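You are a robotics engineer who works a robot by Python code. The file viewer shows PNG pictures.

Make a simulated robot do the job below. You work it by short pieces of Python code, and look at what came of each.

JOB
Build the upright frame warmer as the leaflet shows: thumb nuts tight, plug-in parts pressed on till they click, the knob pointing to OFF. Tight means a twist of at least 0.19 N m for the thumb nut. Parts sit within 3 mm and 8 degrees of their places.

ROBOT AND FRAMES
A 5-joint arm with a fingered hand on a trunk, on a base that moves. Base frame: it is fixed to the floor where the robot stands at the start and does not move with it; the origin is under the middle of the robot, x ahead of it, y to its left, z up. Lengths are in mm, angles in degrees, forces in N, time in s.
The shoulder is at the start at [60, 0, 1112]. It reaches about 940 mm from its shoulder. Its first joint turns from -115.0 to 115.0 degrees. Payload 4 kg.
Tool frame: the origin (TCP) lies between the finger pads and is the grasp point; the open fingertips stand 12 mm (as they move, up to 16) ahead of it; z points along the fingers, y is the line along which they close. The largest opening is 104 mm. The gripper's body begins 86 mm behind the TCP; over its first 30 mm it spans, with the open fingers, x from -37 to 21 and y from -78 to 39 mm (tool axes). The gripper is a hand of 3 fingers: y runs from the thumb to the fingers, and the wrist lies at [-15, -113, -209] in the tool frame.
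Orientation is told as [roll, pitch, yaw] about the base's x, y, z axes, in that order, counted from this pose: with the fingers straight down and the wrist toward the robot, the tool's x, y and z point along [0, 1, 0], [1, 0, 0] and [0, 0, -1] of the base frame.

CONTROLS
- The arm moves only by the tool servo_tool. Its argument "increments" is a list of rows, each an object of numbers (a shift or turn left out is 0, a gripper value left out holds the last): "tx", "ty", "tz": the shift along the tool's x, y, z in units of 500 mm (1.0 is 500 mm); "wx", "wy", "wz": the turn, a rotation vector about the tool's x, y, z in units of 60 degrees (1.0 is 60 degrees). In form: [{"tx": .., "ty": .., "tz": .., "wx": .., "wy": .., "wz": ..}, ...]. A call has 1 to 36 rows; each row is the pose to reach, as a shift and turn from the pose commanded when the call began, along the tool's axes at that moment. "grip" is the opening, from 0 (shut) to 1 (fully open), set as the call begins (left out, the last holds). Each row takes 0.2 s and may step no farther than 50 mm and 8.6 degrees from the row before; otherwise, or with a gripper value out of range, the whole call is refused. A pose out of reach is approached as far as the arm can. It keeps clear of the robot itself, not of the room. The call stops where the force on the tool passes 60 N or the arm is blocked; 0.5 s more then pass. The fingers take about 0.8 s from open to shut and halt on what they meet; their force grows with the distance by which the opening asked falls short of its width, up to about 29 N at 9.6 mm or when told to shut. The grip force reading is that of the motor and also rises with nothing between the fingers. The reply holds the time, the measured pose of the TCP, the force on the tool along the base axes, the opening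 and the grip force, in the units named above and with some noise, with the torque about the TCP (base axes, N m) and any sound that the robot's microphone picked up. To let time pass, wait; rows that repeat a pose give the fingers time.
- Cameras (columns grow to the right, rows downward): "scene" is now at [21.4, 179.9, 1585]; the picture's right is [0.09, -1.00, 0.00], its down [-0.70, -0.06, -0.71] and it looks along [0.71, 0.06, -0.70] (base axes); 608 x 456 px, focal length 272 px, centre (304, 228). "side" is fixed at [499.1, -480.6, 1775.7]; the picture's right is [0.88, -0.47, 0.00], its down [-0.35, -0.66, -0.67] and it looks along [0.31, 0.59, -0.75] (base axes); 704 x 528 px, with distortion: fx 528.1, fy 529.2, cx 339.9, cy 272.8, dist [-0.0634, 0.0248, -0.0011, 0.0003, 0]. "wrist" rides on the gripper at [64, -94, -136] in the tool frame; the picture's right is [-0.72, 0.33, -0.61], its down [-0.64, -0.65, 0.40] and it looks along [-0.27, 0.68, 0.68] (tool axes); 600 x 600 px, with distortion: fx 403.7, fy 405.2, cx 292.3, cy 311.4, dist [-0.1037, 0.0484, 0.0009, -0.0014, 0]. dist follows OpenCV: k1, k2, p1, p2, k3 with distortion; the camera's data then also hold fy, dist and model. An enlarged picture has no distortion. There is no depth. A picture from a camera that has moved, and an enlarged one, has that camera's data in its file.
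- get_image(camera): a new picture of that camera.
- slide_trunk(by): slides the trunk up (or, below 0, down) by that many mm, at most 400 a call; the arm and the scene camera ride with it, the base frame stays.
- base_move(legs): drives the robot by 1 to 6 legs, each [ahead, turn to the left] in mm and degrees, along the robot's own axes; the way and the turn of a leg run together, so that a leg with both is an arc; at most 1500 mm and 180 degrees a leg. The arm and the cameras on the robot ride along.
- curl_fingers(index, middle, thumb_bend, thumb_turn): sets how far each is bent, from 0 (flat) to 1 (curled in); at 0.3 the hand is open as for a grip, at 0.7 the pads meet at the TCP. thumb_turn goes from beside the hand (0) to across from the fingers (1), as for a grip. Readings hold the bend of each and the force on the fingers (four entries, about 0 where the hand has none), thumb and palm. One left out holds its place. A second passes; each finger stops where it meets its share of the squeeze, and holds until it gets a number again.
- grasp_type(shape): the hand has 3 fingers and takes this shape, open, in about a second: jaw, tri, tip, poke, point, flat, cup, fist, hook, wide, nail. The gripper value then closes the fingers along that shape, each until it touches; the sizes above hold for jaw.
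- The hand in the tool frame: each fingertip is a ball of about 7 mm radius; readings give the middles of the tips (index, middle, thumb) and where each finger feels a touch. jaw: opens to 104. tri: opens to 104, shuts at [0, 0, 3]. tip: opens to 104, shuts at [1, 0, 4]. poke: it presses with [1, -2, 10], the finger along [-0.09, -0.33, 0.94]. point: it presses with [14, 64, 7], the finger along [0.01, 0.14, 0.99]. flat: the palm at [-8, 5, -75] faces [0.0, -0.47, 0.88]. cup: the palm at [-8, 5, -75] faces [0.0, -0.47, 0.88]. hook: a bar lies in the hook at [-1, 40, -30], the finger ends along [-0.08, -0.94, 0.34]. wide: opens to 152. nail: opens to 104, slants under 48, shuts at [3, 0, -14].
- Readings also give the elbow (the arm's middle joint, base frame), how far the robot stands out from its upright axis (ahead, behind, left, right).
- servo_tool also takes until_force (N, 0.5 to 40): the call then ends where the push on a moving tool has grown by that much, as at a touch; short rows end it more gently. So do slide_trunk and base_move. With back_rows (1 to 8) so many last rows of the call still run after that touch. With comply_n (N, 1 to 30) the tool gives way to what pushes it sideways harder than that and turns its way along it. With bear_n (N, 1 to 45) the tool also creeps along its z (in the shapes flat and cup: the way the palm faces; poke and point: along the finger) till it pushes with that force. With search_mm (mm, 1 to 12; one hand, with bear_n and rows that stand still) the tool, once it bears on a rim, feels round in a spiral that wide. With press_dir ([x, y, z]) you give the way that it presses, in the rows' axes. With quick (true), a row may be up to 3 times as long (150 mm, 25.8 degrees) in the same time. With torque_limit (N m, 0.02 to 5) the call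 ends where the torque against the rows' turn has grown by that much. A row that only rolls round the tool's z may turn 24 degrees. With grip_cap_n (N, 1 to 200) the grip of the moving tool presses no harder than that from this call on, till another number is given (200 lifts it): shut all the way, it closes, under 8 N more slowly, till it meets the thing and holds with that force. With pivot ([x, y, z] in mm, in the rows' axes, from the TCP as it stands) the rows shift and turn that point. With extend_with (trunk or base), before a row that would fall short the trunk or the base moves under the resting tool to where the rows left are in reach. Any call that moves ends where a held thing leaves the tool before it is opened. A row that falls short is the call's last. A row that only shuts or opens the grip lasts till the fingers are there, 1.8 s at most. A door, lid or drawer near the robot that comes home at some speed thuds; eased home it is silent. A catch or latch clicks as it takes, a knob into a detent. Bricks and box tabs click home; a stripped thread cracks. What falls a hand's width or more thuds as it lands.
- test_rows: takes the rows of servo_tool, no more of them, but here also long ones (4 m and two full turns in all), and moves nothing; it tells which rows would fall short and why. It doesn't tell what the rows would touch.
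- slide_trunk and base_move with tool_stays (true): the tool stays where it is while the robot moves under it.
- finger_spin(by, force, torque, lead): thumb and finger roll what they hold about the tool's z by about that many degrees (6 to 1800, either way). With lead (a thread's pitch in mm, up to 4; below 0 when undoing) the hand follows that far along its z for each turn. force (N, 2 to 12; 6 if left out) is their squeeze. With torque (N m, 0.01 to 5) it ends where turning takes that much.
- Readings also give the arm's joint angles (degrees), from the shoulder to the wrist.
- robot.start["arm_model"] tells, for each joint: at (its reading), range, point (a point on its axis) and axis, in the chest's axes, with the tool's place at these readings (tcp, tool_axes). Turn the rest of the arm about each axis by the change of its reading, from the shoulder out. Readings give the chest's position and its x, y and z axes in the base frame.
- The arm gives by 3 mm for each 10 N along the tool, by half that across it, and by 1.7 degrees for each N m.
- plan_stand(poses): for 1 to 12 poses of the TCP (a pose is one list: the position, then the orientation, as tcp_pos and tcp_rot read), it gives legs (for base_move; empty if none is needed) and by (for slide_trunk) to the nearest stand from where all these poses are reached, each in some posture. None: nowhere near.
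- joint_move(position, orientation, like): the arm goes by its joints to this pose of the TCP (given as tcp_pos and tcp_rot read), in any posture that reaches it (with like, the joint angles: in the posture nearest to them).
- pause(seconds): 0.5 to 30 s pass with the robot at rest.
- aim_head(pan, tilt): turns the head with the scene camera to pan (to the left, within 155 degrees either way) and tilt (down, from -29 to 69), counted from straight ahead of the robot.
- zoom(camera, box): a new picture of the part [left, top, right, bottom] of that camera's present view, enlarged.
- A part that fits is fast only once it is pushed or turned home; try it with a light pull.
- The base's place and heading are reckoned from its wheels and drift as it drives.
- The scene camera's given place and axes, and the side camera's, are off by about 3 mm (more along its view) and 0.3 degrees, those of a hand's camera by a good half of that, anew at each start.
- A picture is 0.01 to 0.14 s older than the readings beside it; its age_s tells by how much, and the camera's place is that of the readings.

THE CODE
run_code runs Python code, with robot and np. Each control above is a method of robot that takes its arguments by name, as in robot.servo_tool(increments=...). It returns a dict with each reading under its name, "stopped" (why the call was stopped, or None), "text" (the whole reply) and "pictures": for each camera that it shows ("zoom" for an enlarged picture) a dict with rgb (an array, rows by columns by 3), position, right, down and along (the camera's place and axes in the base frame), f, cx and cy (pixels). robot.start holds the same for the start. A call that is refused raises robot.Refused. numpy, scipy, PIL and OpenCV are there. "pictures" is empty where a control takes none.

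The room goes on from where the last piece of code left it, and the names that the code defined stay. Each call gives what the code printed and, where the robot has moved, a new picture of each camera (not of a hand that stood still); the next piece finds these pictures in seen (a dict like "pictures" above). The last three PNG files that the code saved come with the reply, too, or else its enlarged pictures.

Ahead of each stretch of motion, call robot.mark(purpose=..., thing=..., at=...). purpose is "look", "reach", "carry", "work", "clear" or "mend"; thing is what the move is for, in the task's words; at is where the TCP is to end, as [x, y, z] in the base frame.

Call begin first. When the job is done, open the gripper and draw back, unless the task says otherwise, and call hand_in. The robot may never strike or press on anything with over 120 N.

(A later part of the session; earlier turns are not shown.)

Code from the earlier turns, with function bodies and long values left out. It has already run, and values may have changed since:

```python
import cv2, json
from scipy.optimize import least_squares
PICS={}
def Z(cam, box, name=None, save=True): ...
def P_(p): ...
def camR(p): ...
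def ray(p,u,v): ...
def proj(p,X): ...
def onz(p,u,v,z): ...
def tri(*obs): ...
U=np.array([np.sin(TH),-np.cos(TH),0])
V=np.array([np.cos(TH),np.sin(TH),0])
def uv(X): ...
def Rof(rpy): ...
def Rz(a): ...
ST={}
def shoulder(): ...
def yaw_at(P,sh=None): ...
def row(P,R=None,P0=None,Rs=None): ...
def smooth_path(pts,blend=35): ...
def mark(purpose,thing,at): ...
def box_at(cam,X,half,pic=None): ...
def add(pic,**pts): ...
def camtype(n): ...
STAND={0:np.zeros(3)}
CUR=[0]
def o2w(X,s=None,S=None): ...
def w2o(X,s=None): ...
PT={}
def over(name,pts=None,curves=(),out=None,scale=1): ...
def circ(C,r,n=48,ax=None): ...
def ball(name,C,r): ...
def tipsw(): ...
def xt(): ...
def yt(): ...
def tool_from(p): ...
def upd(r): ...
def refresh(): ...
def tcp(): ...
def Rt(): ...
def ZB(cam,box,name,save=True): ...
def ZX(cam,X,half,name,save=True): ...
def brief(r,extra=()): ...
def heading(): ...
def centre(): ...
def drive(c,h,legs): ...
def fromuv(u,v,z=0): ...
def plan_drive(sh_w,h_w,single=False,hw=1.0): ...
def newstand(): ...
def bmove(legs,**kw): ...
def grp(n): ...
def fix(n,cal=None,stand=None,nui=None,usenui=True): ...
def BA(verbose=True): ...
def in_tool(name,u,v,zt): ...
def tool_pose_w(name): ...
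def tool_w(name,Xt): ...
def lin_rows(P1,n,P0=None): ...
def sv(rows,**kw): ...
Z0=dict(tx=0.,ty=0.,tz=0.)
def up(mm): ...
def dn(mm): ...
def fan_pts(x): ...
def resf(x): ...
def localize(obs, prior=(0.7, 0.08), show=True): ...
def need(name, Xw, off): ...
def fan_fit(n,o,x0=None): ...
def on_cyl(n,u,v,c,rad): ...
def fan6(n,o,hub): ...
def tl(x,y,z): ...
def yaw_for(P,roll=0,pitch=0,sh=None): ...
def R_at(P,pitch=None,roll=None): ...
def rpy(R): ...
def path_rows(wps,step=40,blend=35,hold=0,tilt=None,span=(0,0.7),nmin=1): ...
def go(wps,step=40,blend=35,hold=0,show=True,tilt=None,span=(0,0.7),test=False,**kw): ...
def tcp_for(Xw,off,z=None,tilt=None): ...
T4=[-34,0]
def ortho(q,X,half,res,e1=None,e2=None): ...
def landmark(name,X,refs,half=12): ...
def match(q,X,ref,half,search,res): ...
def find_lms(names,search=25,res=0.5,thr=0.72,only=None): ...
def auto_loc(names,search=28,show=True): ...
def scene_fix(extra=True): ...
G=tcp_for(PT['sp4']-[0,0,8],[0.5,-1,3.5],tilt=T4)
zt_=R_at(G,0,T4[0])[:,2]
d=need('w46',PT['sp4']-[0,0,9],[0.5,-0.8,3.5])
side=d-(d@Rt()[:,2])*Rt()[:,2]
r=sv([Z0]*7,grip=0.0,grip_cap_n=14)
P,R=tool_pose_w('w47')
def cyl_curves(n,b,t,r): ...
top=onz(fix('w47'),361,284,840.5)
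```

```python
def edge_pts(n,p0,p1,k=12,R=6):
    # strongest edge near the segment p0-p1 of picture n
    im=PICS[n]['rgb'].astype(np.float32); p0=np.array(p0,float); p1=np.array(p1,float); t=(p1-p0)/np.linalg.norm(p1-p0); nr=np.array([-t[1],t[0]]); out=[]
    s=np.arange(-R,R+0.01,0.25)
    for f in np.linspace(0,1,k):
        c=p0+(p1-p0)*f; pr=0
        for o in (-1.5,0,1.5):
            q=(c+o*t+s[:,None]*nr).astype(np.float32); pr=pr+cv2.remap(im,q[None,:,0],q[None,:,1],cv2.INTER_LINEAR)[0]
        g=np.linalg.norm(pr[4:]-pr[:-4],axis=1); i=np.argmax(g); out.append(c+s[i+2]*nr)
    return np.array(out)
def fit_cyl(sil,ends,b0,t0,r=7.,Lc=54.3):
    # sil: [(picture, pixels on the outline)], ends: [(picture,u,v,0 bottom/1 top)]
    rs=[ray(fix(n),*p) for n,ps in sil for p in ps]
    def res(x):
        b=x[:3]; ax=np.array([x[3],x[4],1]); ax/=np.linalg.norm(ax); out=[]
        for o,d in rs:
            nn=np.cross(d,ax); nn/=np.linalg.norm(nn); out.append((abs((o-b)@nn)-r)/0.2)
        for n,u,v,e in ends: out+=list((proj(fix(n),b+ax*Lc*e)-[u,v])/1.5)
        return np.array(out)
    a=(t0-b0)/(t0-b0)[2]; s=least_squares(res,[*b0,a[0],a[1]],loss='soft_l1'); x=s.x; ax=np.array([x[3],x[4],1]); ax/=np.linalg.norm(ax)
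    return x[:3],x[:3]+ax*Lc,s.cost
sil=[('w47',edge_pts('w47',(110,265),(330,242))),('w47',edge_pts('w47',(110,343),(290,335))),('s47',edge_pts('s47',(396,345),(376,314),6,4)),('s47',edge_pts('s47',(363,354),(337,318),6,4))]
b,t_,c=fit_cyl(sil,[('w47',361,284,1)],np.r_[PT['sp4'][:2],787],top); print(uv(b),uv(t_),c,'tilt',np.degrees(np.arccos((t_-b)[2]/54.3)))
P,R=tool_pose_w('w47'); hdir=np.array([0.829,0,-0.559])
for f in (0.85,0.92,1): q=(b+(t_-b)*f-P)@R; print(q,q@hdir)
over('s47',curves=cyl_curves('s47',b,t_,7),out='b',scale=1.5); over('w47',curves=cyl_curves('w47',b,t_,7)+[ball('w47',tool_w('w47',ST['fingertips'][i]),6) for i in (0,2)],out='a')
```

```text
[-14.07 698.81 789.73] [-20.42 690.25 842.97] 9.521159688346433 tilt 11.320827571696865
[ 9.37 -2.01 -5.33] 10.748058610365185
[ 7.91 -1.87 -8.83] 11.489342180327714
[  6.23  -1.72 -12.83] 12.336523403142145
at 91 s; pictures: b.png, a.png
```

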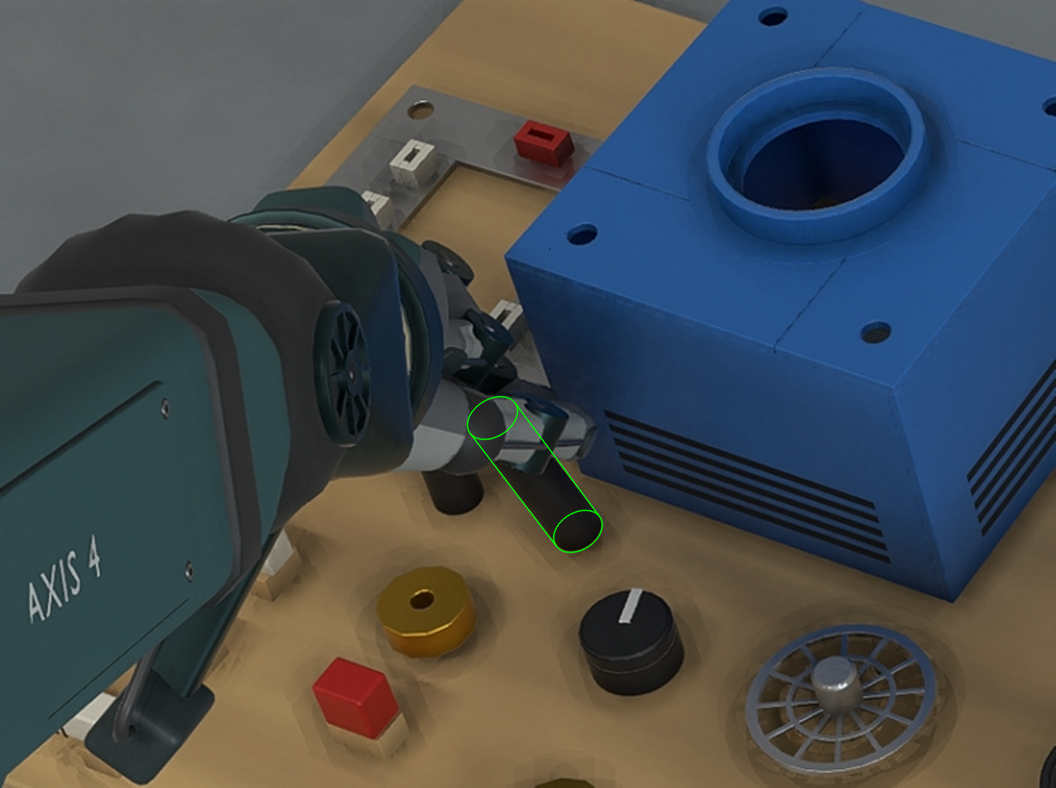

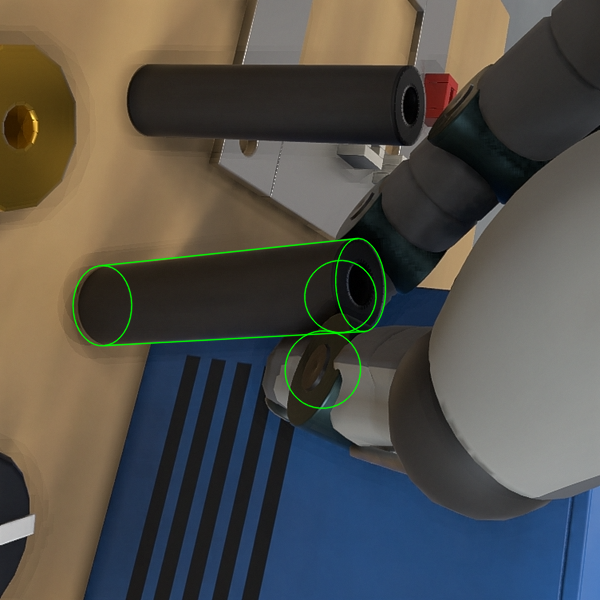

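```python
mark('mend','spacer',tcp())
P=tcp(); hw=Rt()@hdir
r=sv([Z0]*2,grip=0.22,grip_cap_n=4)
r=sv([row(P+2.0*hw-1.0*yt())]*4)
ZB('wrist',[150,270,370,490],'w48'); ZX('side',PT['sp4'],58.7,'s48')
```

```text
t=92.0 P=[540.35 454.28 835.4 ] (read [538.8, 453.7, 836.3]) rot=[-33.8, 0.2, 102.6] F=[0.1, -0.3, -0.4] T=[0.0, 0.01, -0.03] w=21.0 g=0.0 ff=[0.1, 0.0, 0.0, 0.0, 0.1, 0.1] tips=[[1.0, 19.1, 4.2], [-9.0, -4.5, -47.6], [0.0, -19.3, 2.6]] stopped=None
   >> mean force: [0.83, 0.56, 0.15]
t=93.3 P=[538.7  451.71 837.37] (read [537.1, 451.5, 836.0]) rot=[-33.7, 0.2, 102.6] F=[-0.1, 0.1, 0.8] T=[-0.01, -0.03, 0.01] w=21.0 g=0.1 ff=[0.0, 0.1, 0.0, 0.0, 0.1, 0.0] tips=[[1.0, 19.1, 4.2], [-9.0, -4.5, -47.6], [0.0, -19.3, 2.6]] stopped=None
   >> mean force: [-0.15, 0.2, -0.15]
at 93 s; pictures: scene, wrist, side, w48.png, s48.png
```

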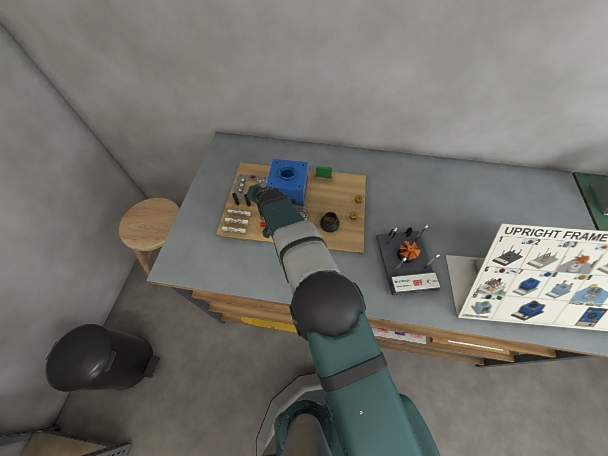

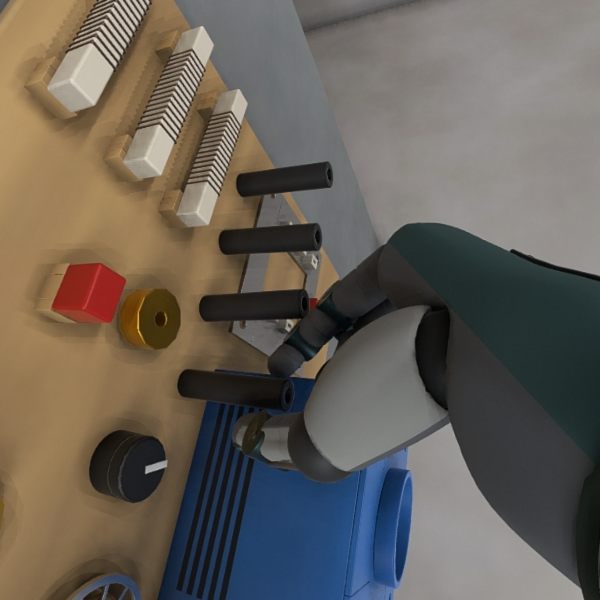

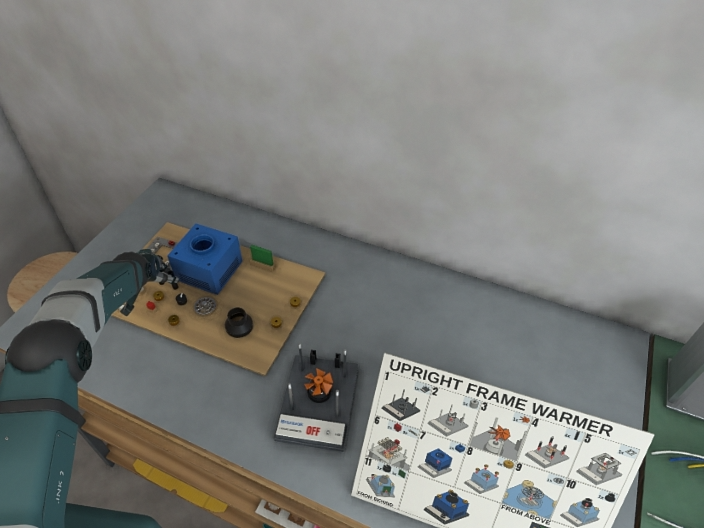

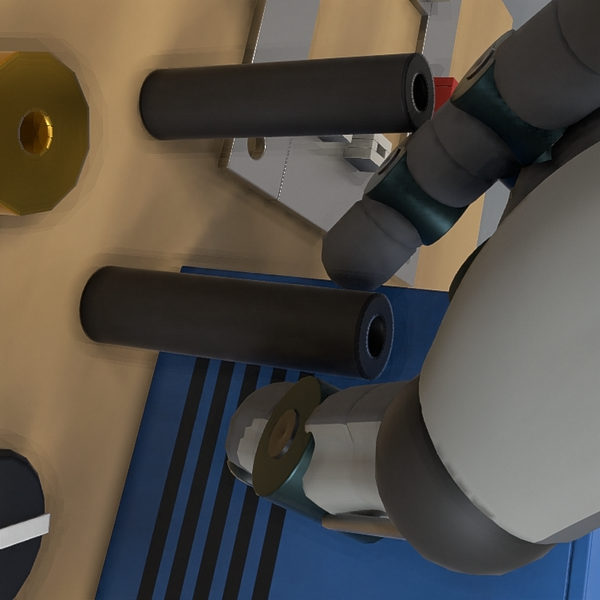

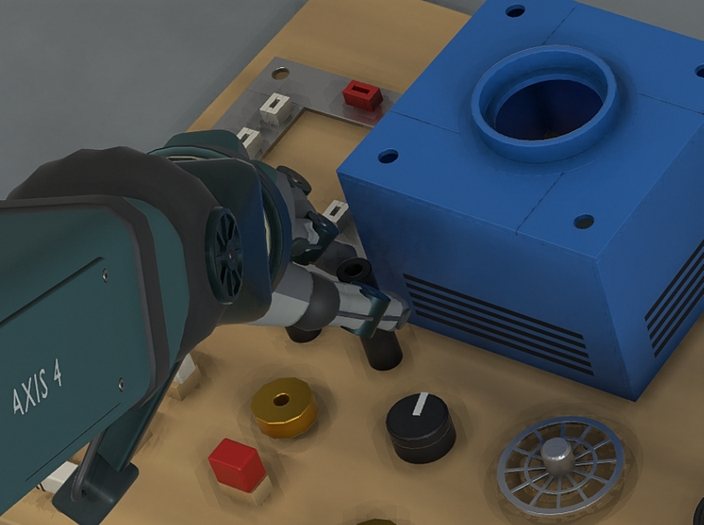

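```python
localize([('w48','sp3',421,93),('w48','nut1',37,132),('w48','pFR',257,148)] if 'pFR' in PT else [('w48','sp3',421,93),('w48','nut1',37,132)],prior=(2.0,0.1))
t_,e=tri((fix('w48'),376,336),(fix('s48'),353,269)); print('top',uv(t_),e,'was',uv(PT['sp4']))
P,R=tool_pose_w('w48')
for X in (t_,PT['sp4']):
    q=(X-[0,0,8]-P)@R; print(q,'h',q@hdir)
for t in ST['fingertips']: print(t,np.array(t)@hdir, tool_w('w48',t)[2])
over('w48',curves=cyl_curves('w48',np.r_[t_[:2],786],t_,7)+[ball('w48',tool_w('w48',ST['fingertips'][i]),6) for i in (0,2)],out='a')
over('s48',curves=cyl_curves('s48',np.r_[t_[:2],786],t_,7)+[ball('s48',tool_w('w48',ST['fingertips'][i]),6) for i in (0,2)],out='b',scale=1.5)
```

```text
pose error [-1.39  0.2  -2.59  0.01  0.06 -0.06] px [-0.15 11.58 -0.05 -5.04]
top [-14.21 698.77 841.65] [0.68 0.68] was [-14.96 701.1  840.33]
[ 1.09 -1.85  0.53] h 0.6127535836112039
[ 0.35 -0.16  2.61] h -1.1742718534443328
[1.0, 19.1, 4.2] -1.5188000000000004 830.6539509775733
[-9.0, -4.5, -47.6] 19.147400000000005 879.260472049846
[0.0, -19.3, 2.6] -1.4534000000000002 832.5349347090691
at 93 s; pictures: a.png, b.png
```

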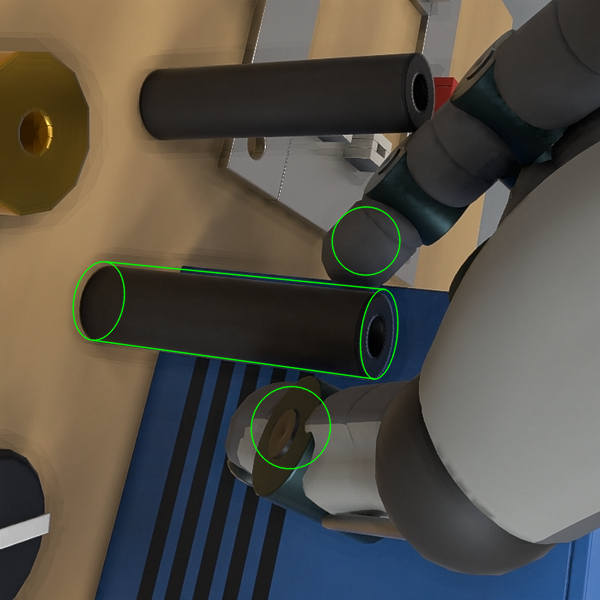

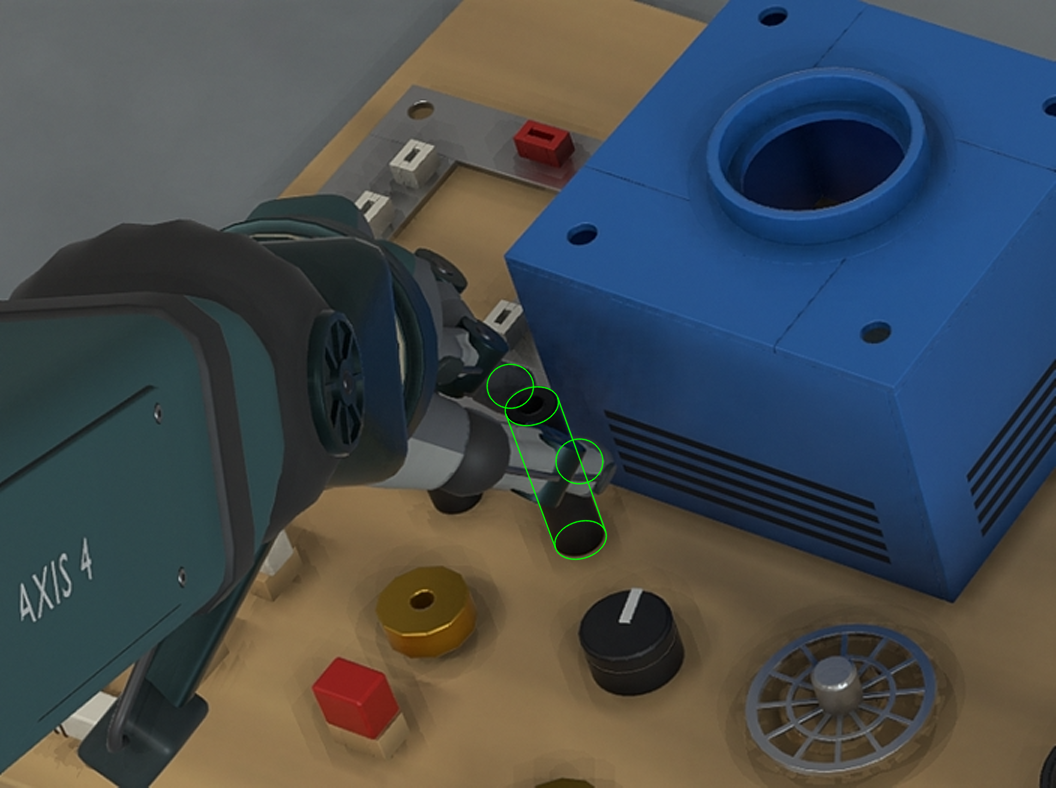

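```python
PT['pFR']=PT['pFL']+PT['pBR']-PT['pBL']; PT['hcFL0']=np.r_[PT['hcFL'][:2],786.]
ZB('wrist',[30,240,200,410],'w49'); ZB('wrist',[60,400,240,580],'w50')
localize([('w48','pFR',257,148),('w48','nut1',37,132),('w48','hcFL0',182,267)],prior=(2.0,0.1))
t_,e=tri((fix('w48'),376,336),(fix('s48'),353,269)); print('top',uv(t_),e,'was',uv(PT['sp4']))
P,R=tool_pose_w('w48')
for X in (t_,PT['sp4']):
    q=(X-[0,0,8]-P)@R; print(q,'h',q@hdir)
print(onz(fix('s48'),353,269,840.3)-PT['sp4'])
over('w48',curves=cyl_curves('w48',np.r_[PT['sp4'][:2],786],PT['sp4'],7)+cyl_curves('w48',np.r_[PT['sp3'][:2],786],PT['sp3'],7)+[ball('w48',tool_w('w48',ST['fingertips'][i]),6) for i in (0,2)],out='a',scale=1.5)
```

```text
pose error [-2.64 -0.5  -1.45 -0.02  0.01  0.07] px [-1.5  -4.53 -0.17  0.81  1.36  1.09]
top [-14.7  698.99 841.71] [0.24 0.24] was [-14.96 701.1  840.33]
[ 0.44 -1.11  2.28] h -0.9076045220965966
[-0.28  0.03  4.42] h -2.7033814267463727
[-1.5   0.2  -0.03]
at 93 s; pictures: w49.png, w50.png, a.png
```

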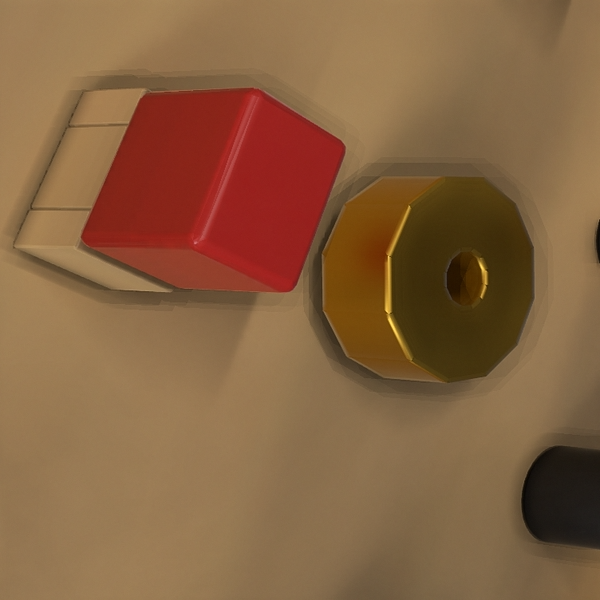

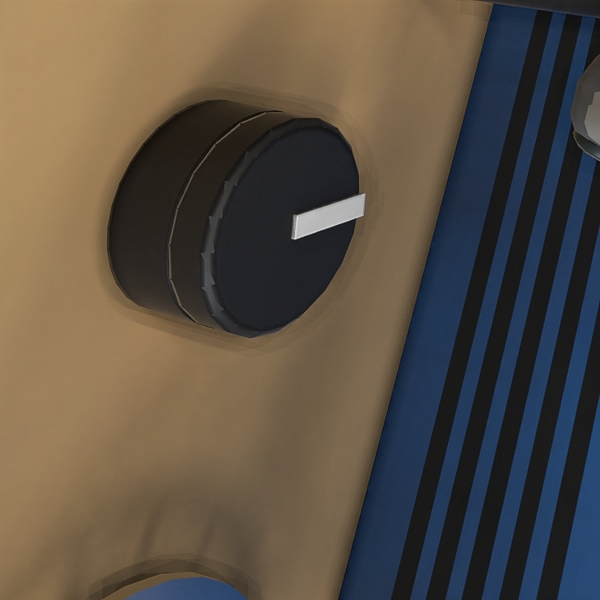

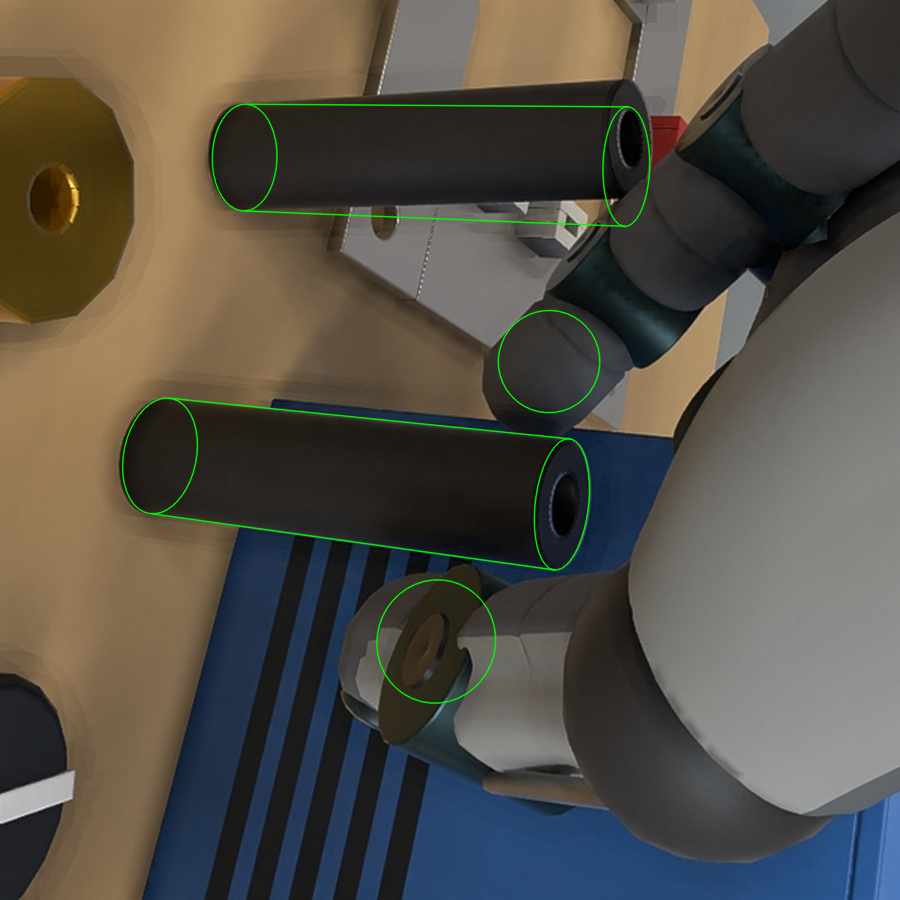

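```python
r=sv([Z0],grip=0.0,grip_cap_n=4)
ZB('wrist',[150,270,370,490],'w51')
```

```text
t=94.5 P=[538.71 451.84 837.63] (read [537.2, 451.5, 836.3]) rot=[-33.8, 0.2, 102.6] F=[-0.7, -0.5, 0.0] T=[0.03, 0.01, -0.01] w=5.9 g=3.7 ff=[5.0, 0.1, 0.0, 0.0, 4.9, 0.1] tips=[[0.7, 10.8, 4.8], [-7.8, -2.7, -50.9], [-0.3, -13.2, 2.8]] stopped=None
   >> mean force: [0.0, 0.01, 0.27]
   >> touch: [[0.4, 7.1, 4.8], -, [1.4, -7.0, 2.7]]
at 94 s; pictures: scene, wrist, side, w51.png
```

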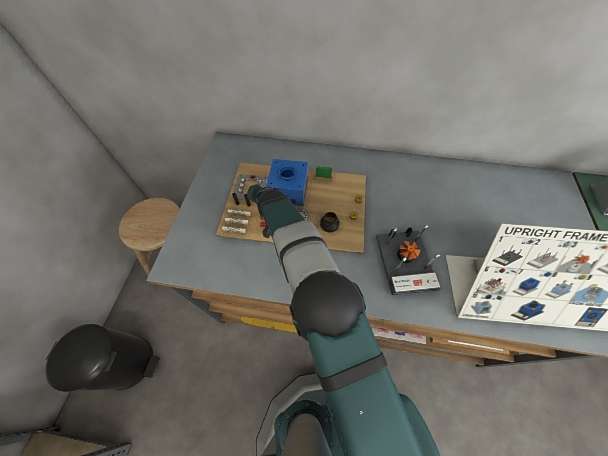

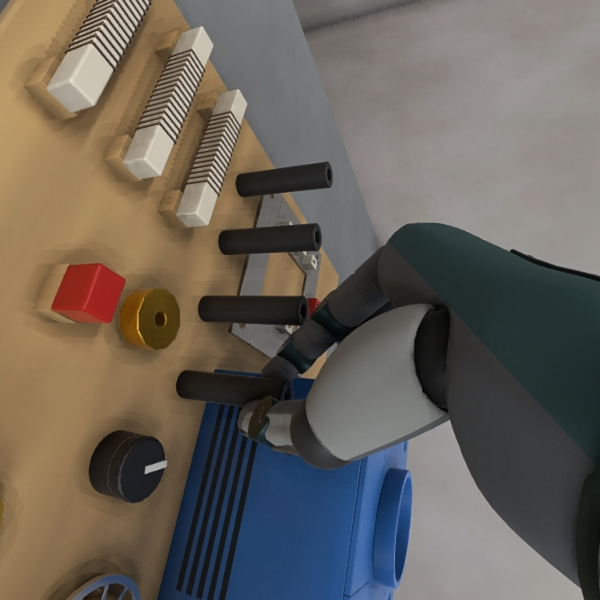

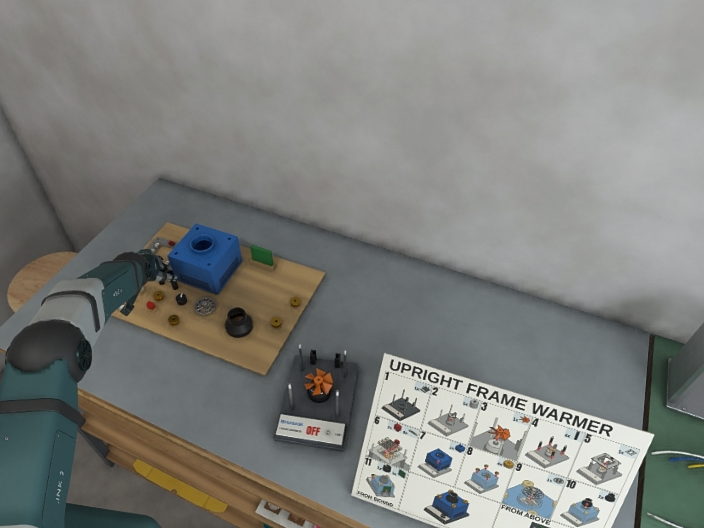

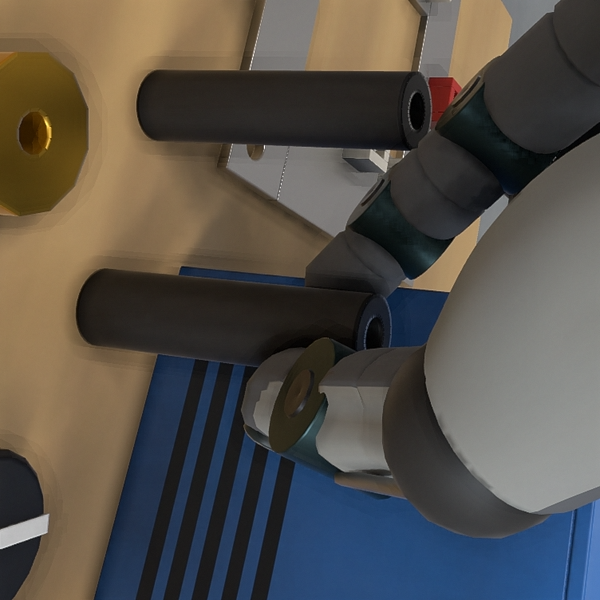

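```python
RODS={k:np.r_[PT['rod'+k+'0'][:2],892.1] for k in ('FL','FR','BL','BR')}
mark('carry','spacer',w2o(RODS['BR'])-[0,0,50])
P=tcp()
r=go([P+[0,0,40]],step=14,hold=1)
ZB('wrist',[150,270,370,490],'w52'); ZX('side',PT['sp4'],58.7,'s52')
```

```text
t=95.8 P=[537.9  452.86 877.41] (read [537.8, 453.3, 876.3]) rot=[-33.7, 0.2, 102.6] F=[0.3, -0.9, 0.1] T=[0.0, 0.01, 0.02] w=4.7 g=3.2 ff=[4.3, 0.1, 0.1, 0.1, 4.4, 0.0] tips=[[0.7, 10.8, 4.8], [-8.9, -3.0, -54.9], [-0.1, -13.6, 4.0]] stopped=None
   >> touch: [[0.0, 7.4, 5.0], -, [1.1, -6.7, 3.0]]
   err [-0.8   1.02 -0.22]
at 96 s; pictures: scene, wrist, side, w52.png, s52.png
```

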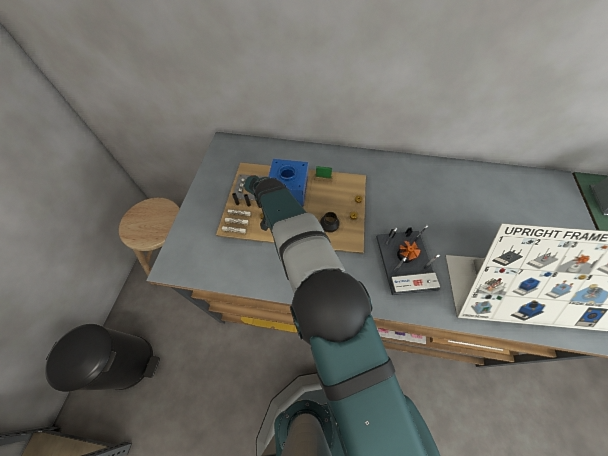

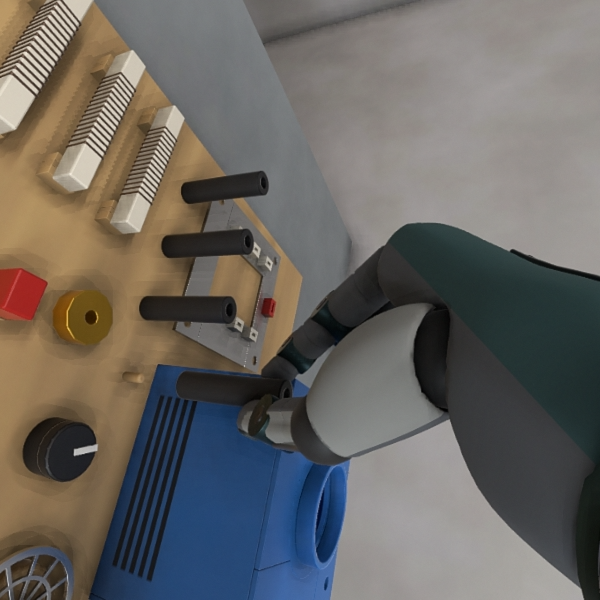

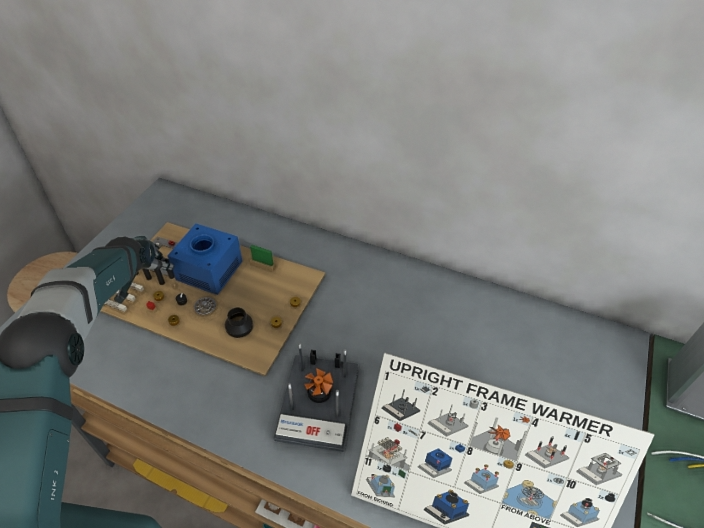

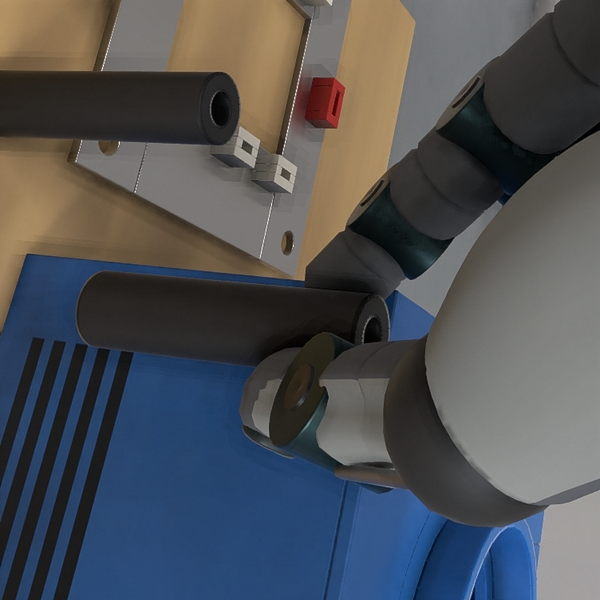

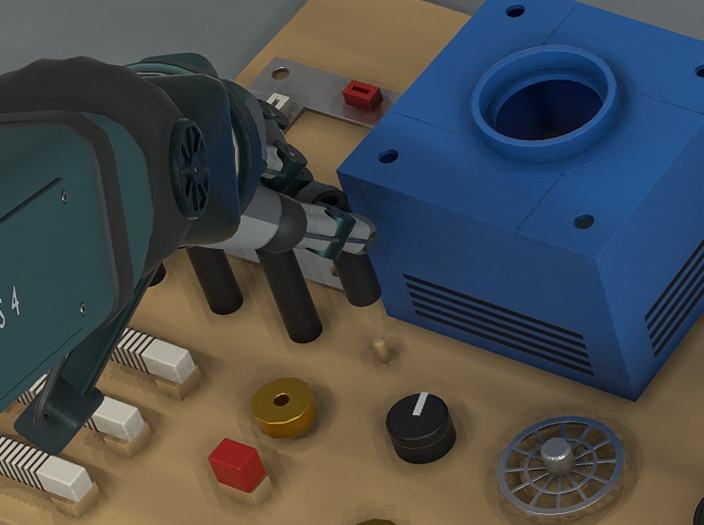

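```python
mark('carry','spacer',w2o(RODS['FR'])-[0,0,50])
spb=np.array([-0.1,0,4.3])+46.3*np.array([0.559,0,0.829])
H=tcp_for(RODS['FR']+[0,0,7],spb); P=tcp()
r=go([[P[0]-15,P[1]-15,935],[H[0],H[1],H[2]+16],H],step=40,blend=50,hold=1)
print(r['joint angles'])
ZB('wrist',[110,270,330,490],'w53'); ZX('side',RODS['FR']+[0,0,15],58.7,'s53'); ZX('scene',RODS['FR'],50.7,'c53')
```

```text
t=99.7 P=[720.15 -40.42 947.61] (read [721.2, -41.6, 946.9]) rot=[-34.0, -0.2, 61.8] F=[0.7, 1.9, 0.0] T=[0.01, -0.02, -0.01] w=5.1 g=3.6 ff=[4.4, 0.0, 0.0, 0.0, 4.4, 0.0] tips=[[0.7, 10.8, 4.8], [-8.0, -2.9, -53.2], [0.1, -11.5, 3.0]] stopped=None
   >> touch: [[-0.1, 7.4, 5.2], -, [0.0, -6.3, 3.0]]
   err [-0.46 -0.01 -1.3 ]
[-61.2, 25.9, 0.0, 119.9, 0.0, -14.5, -48.1]
at 100 s; pictures: scene, wrist, side, w53.png, s53.png, c53.png
```

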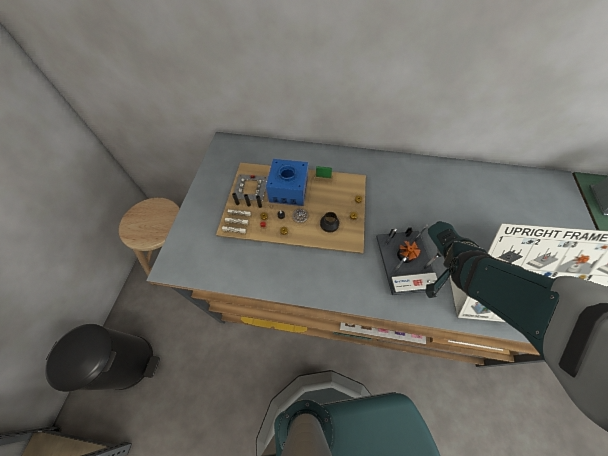

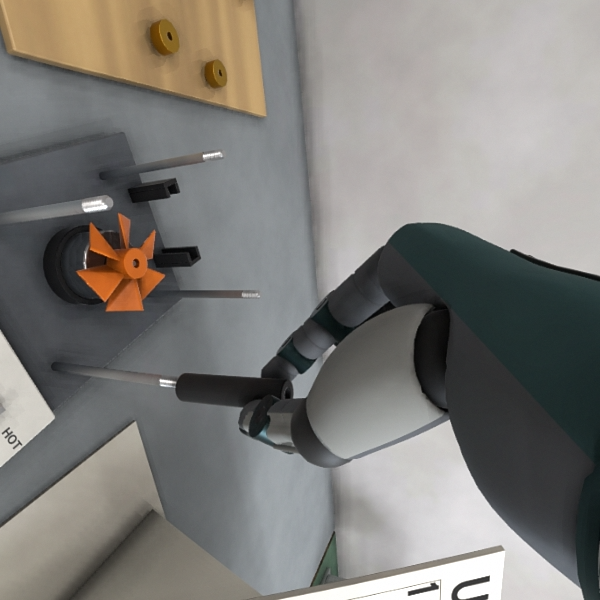

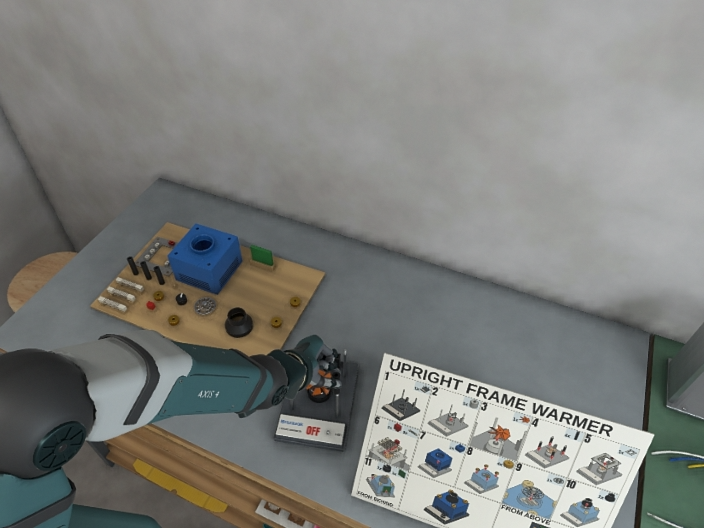

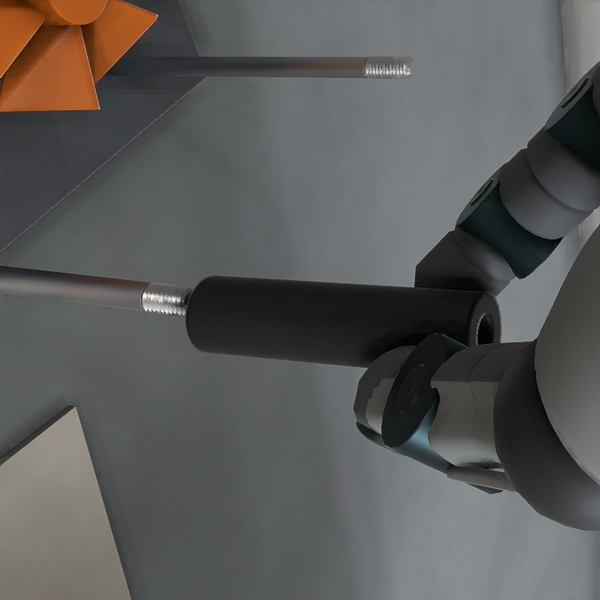

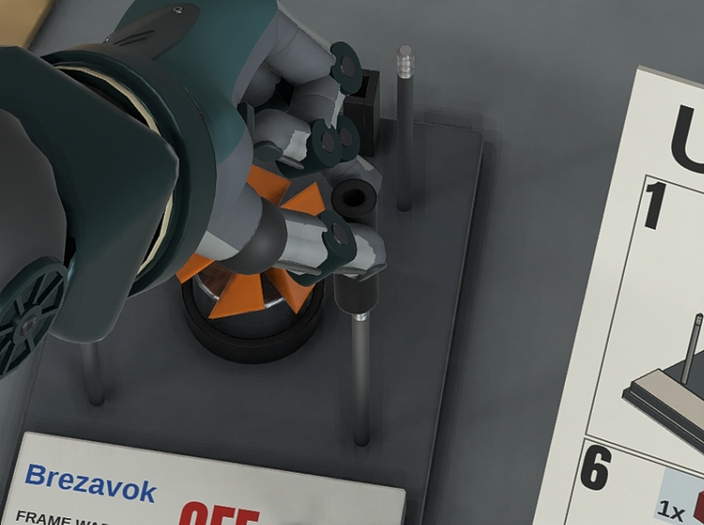

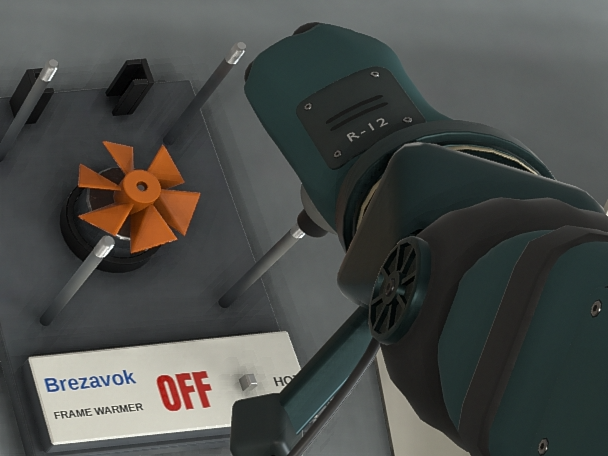

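```python
ZB('wrist',[40,135,280,375],'w54')
def plane_of(n,e1,e2):
    # plane through the camera that holds the axis of a cylinder with outline points e1,e2
    ns=[]
    for e in (e1,e2):
        D=np.array([ray(fix(n),*p)[1] for p in e]); w=np.ones(len(D))
        for it in range(6):
            nn=np.linalg.svd(D*w[:,None])[2][-1]; rr=np.abs(D@nn)*PICS[n]['f']; w=1/np.sqrt(1+(rr/0.4)**2)
        ns.append(nn)
    if ns[0]@ns[1]<0: ns[1]=-ns[1]
    nn=ns[0]+ns[1]; nn/=np.linalg.norm(nn); return nn,fix(n)['position']
def axis_at(planes,z):
    A=np.array([n[:2] for n,o in planes]); b=np.array([n@o-n[2]*z for n,o in planes]); return np.r_[np.linalg.lstsq(A,b,rcond=None)[0],z]
E=lambda n,a,b,R=4,k=12: edge_pts(n,a,b,k,R)
sp_w=plane_of('w53',E('w53',(215,277),(400,286)),E('w53',(210,352),(360,365)))
rd_w=plane_of('w53',E('w53',(5,267),(140,282)),E('w53',(5,295),(140,310)))
rd_s=plane_of('s53',E('s53',(353,325),(354,435),3),E('s53',(370,325),(369,435),3))
sp_s=plane_of('s53',np.r_[E('s53',(333,198),(333,214),3,4),E('s53',(335,282),(336,300),3,5)],np.r_[E('s53',(377,198),(377,222),3,4),E('s53',(379,282),(379,300),3,5)])
for z in (895,940): print(z,'spacer',uv(axis_at([sp_w,sp_s],z)),'rod',uv(axis_at([rd_w,rd_s],z)))
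print(uv(RODS['FR']))
print(uv(tri((fix('w53'),487,332),(fix('s53'),354,198))[0]))
b=axis_at([sp_w,sp_s],898); t_=axis_at([sp_w,sp_s],952.3)
over('s53',curves=cyl_curves('s53',b,t_,7)+cyl_curves('s53',np.r_[RODS['FR'][:2],793],RODS['FR'],3),out='b',scale=1.5); over('w53',curves=cyl_curves('w53',b,t_,7)+cyl_curves('w53',np.r_[RODS['FR'][:2],793],RODS['FR'],3),out='a')
```

```text
895 spacer [486.93 536.29 895.  ] rod [486.94 539.77 895.  ]
940 spacer [486.02 538.17 940.  ] rod [486.91 539.68 940.  ]
[486.78 540.59 892.1 ]
[485.73 538.76 953.01]
at 100 s; pictures: w54.png, b.png, a.png
```

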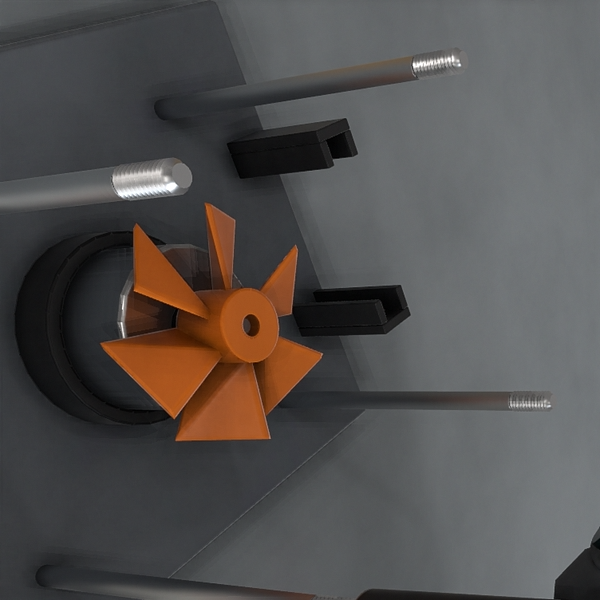

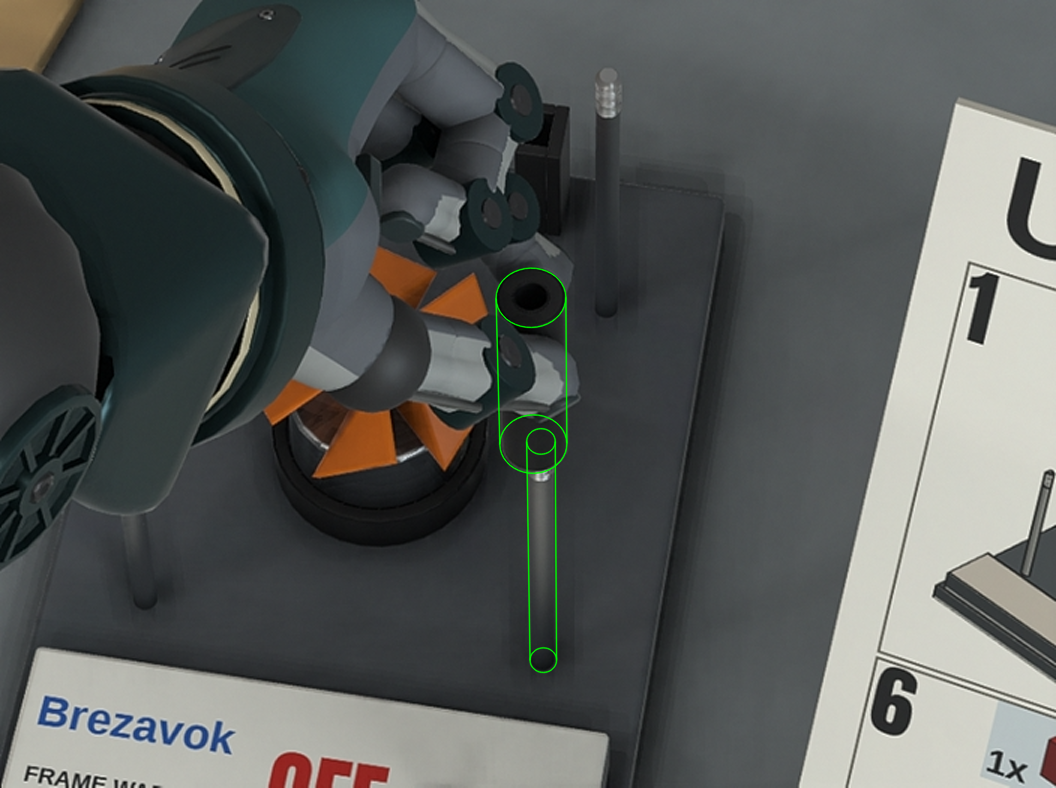

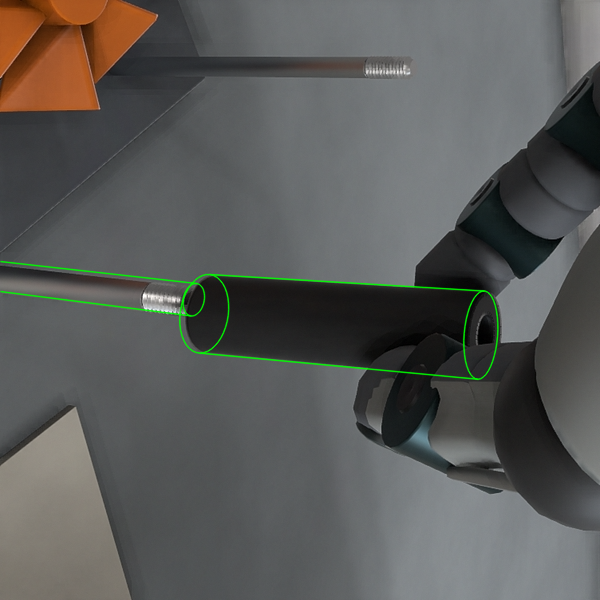

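```python
def duv(du,dv,dz=0): return Rz(STAND[CUR[0]][2]).T@(U*du+V*dv)+np.array([0,0,dz])
P=tcp(); mark('work','spacer',P+duv(1,1.4,-106))
pl=[(0.1,3.3,-1),(0.1,3.3,-4),(0.1,3.3,-8),(0.1,3.2,-12),(0.3,2.9,-17),(0.6,2.2,-24),(0.9,1.6,-32)]+[(1,1.4,-z) for z in (44,56,68,80,92,100,105,109)]
r=sv([row(P+duv(*a)) for a in pl],until_force=3); print('down',P[2]-tcp()[2])
ZB('wrist',[110,270,330,490],'w55'); ZX('side',RODS['FR']-[0,0,50],58.7,'s55')
```

```text
t=105.0 P=[721.34 -40.29 842.51] (read [721.6, -40.0, 842.1]) rot=[-34.1, -0.3, 61.9] F=[0.2, -0.7, 0.3] T=[0.02, -0.01, -0.01] w=3.8 g=3.4 ff=[3.9, 0.0, 0.0, 0.0, 3.9, 0.0] tips=[[0.7, 10.8, 4.8], [-8.0, -2.9, -53.2], [0.5, -12.6, 4.4]] stopped=stopped in row 15: the force on the tool changed by as much as was asked; the commanded pose now lies on the row's line, as far along as the tool got
   >> touch: [[0.0, 7.3, 5.1], -, [-0.4, -5.8, 3.3]]
   >> stopped in row 15: the force on the tool changed by as much as was asked; the commanded pose now lies on the row's line, as far along as the tool got
down 105.09672234580626
at 105 s; pictures: scene, wrist, side, w55.png, s55.png
```

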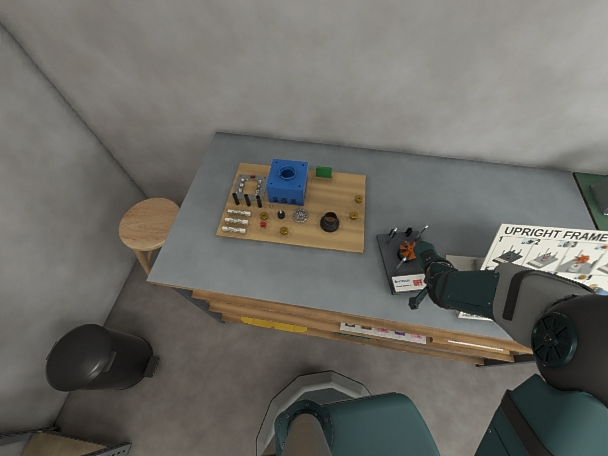

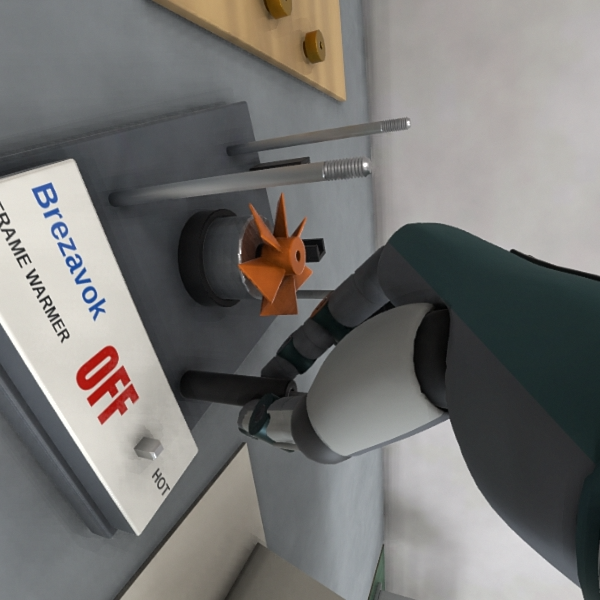

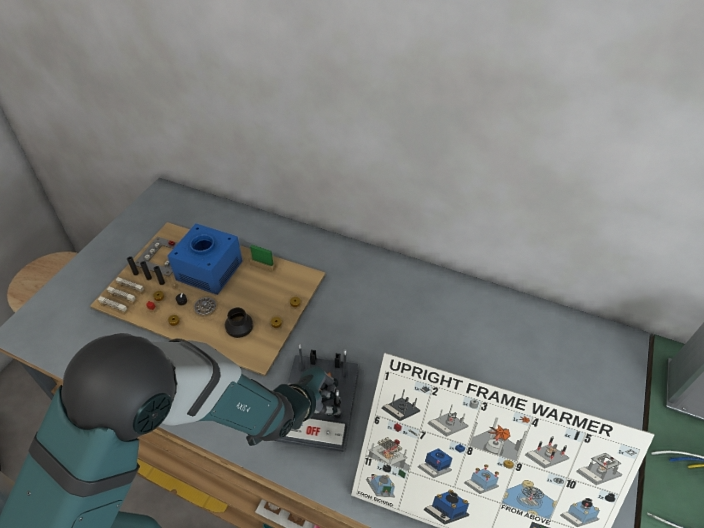

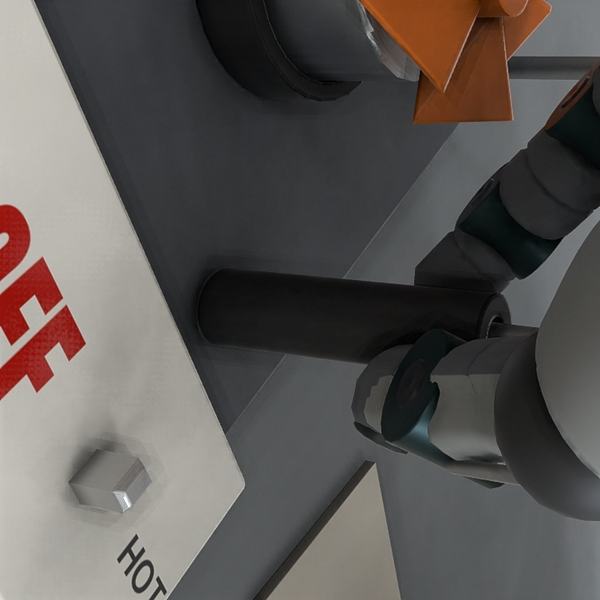

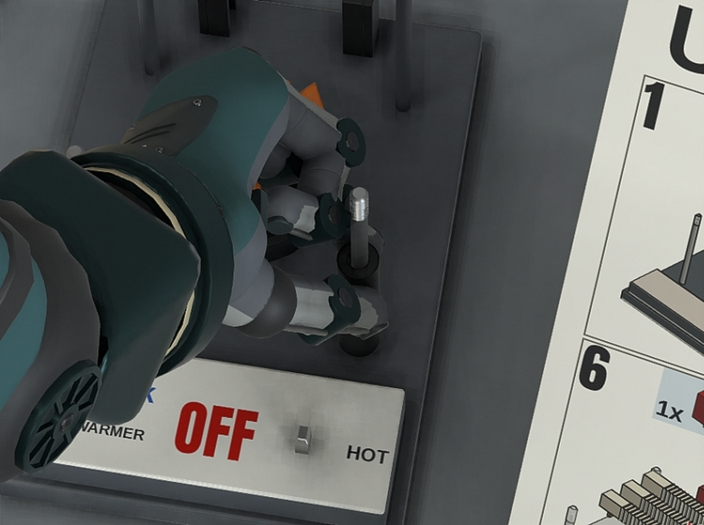

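```python
ZB('wrist',[98,398,198,498],'wshaft'); ZB('wrist',[300,90,440,230],'w56',False); ZB('wrist',[0,150,260,410],'w57',False)
ZX('side',PT['shaft'],20,'sshaft')
mark('clear','spacer',tcp()+[0,0,110])
r=sv([Z0],grip=0.24,grip_cap_n=200)
P=tcp()
r=go([P+duv(-4,-2,30),P+duv(-25,-8,75),P+duv(-90,30,115)],step=35)
```

```text
t=106.3 P=[721.36 -40.28 842.74] (read [721.6, -40.0, 842.4]) rot=[-34.1, -0.3, 61.9] F=[0.3, -1.0, 0.2] T=[0.01, 0.0, 0.01] w=25.0 g=0.1 ff=[0.0, 0.0, 0.1, 0.0, 0.0, 0.0] tips=[[-0.5, 19.9, 4.2], [-9.8, -2.8, -50.5], [0.3, -21.3, 3.2]] stopped=None
   >> mean force: [-0.07, 0.04, -0.23]
t=108.0 P=[689.93  46.43 956.67] (read [689.1, 47.3, 958.0]) rot=[-33.8, 0.1, 71.0] F=[0.6, 0.4, -0.6] T=[0.0, 0.0, 0.05] w=25.1 g=0.1 ff=[0.1, 0.0, 0.1, 0.0, 0.1, 0.0] tips=[[-0.5, 19.9, 4.2], [-9.0, -3.9, -47.4], [0.3, -21.3, 3.2]] stopped=None
   err [ 0.68 -2.57 -1.07]
at 108 s; pictures: scene, wrist, side, wshaft.png, sshaft.png
```

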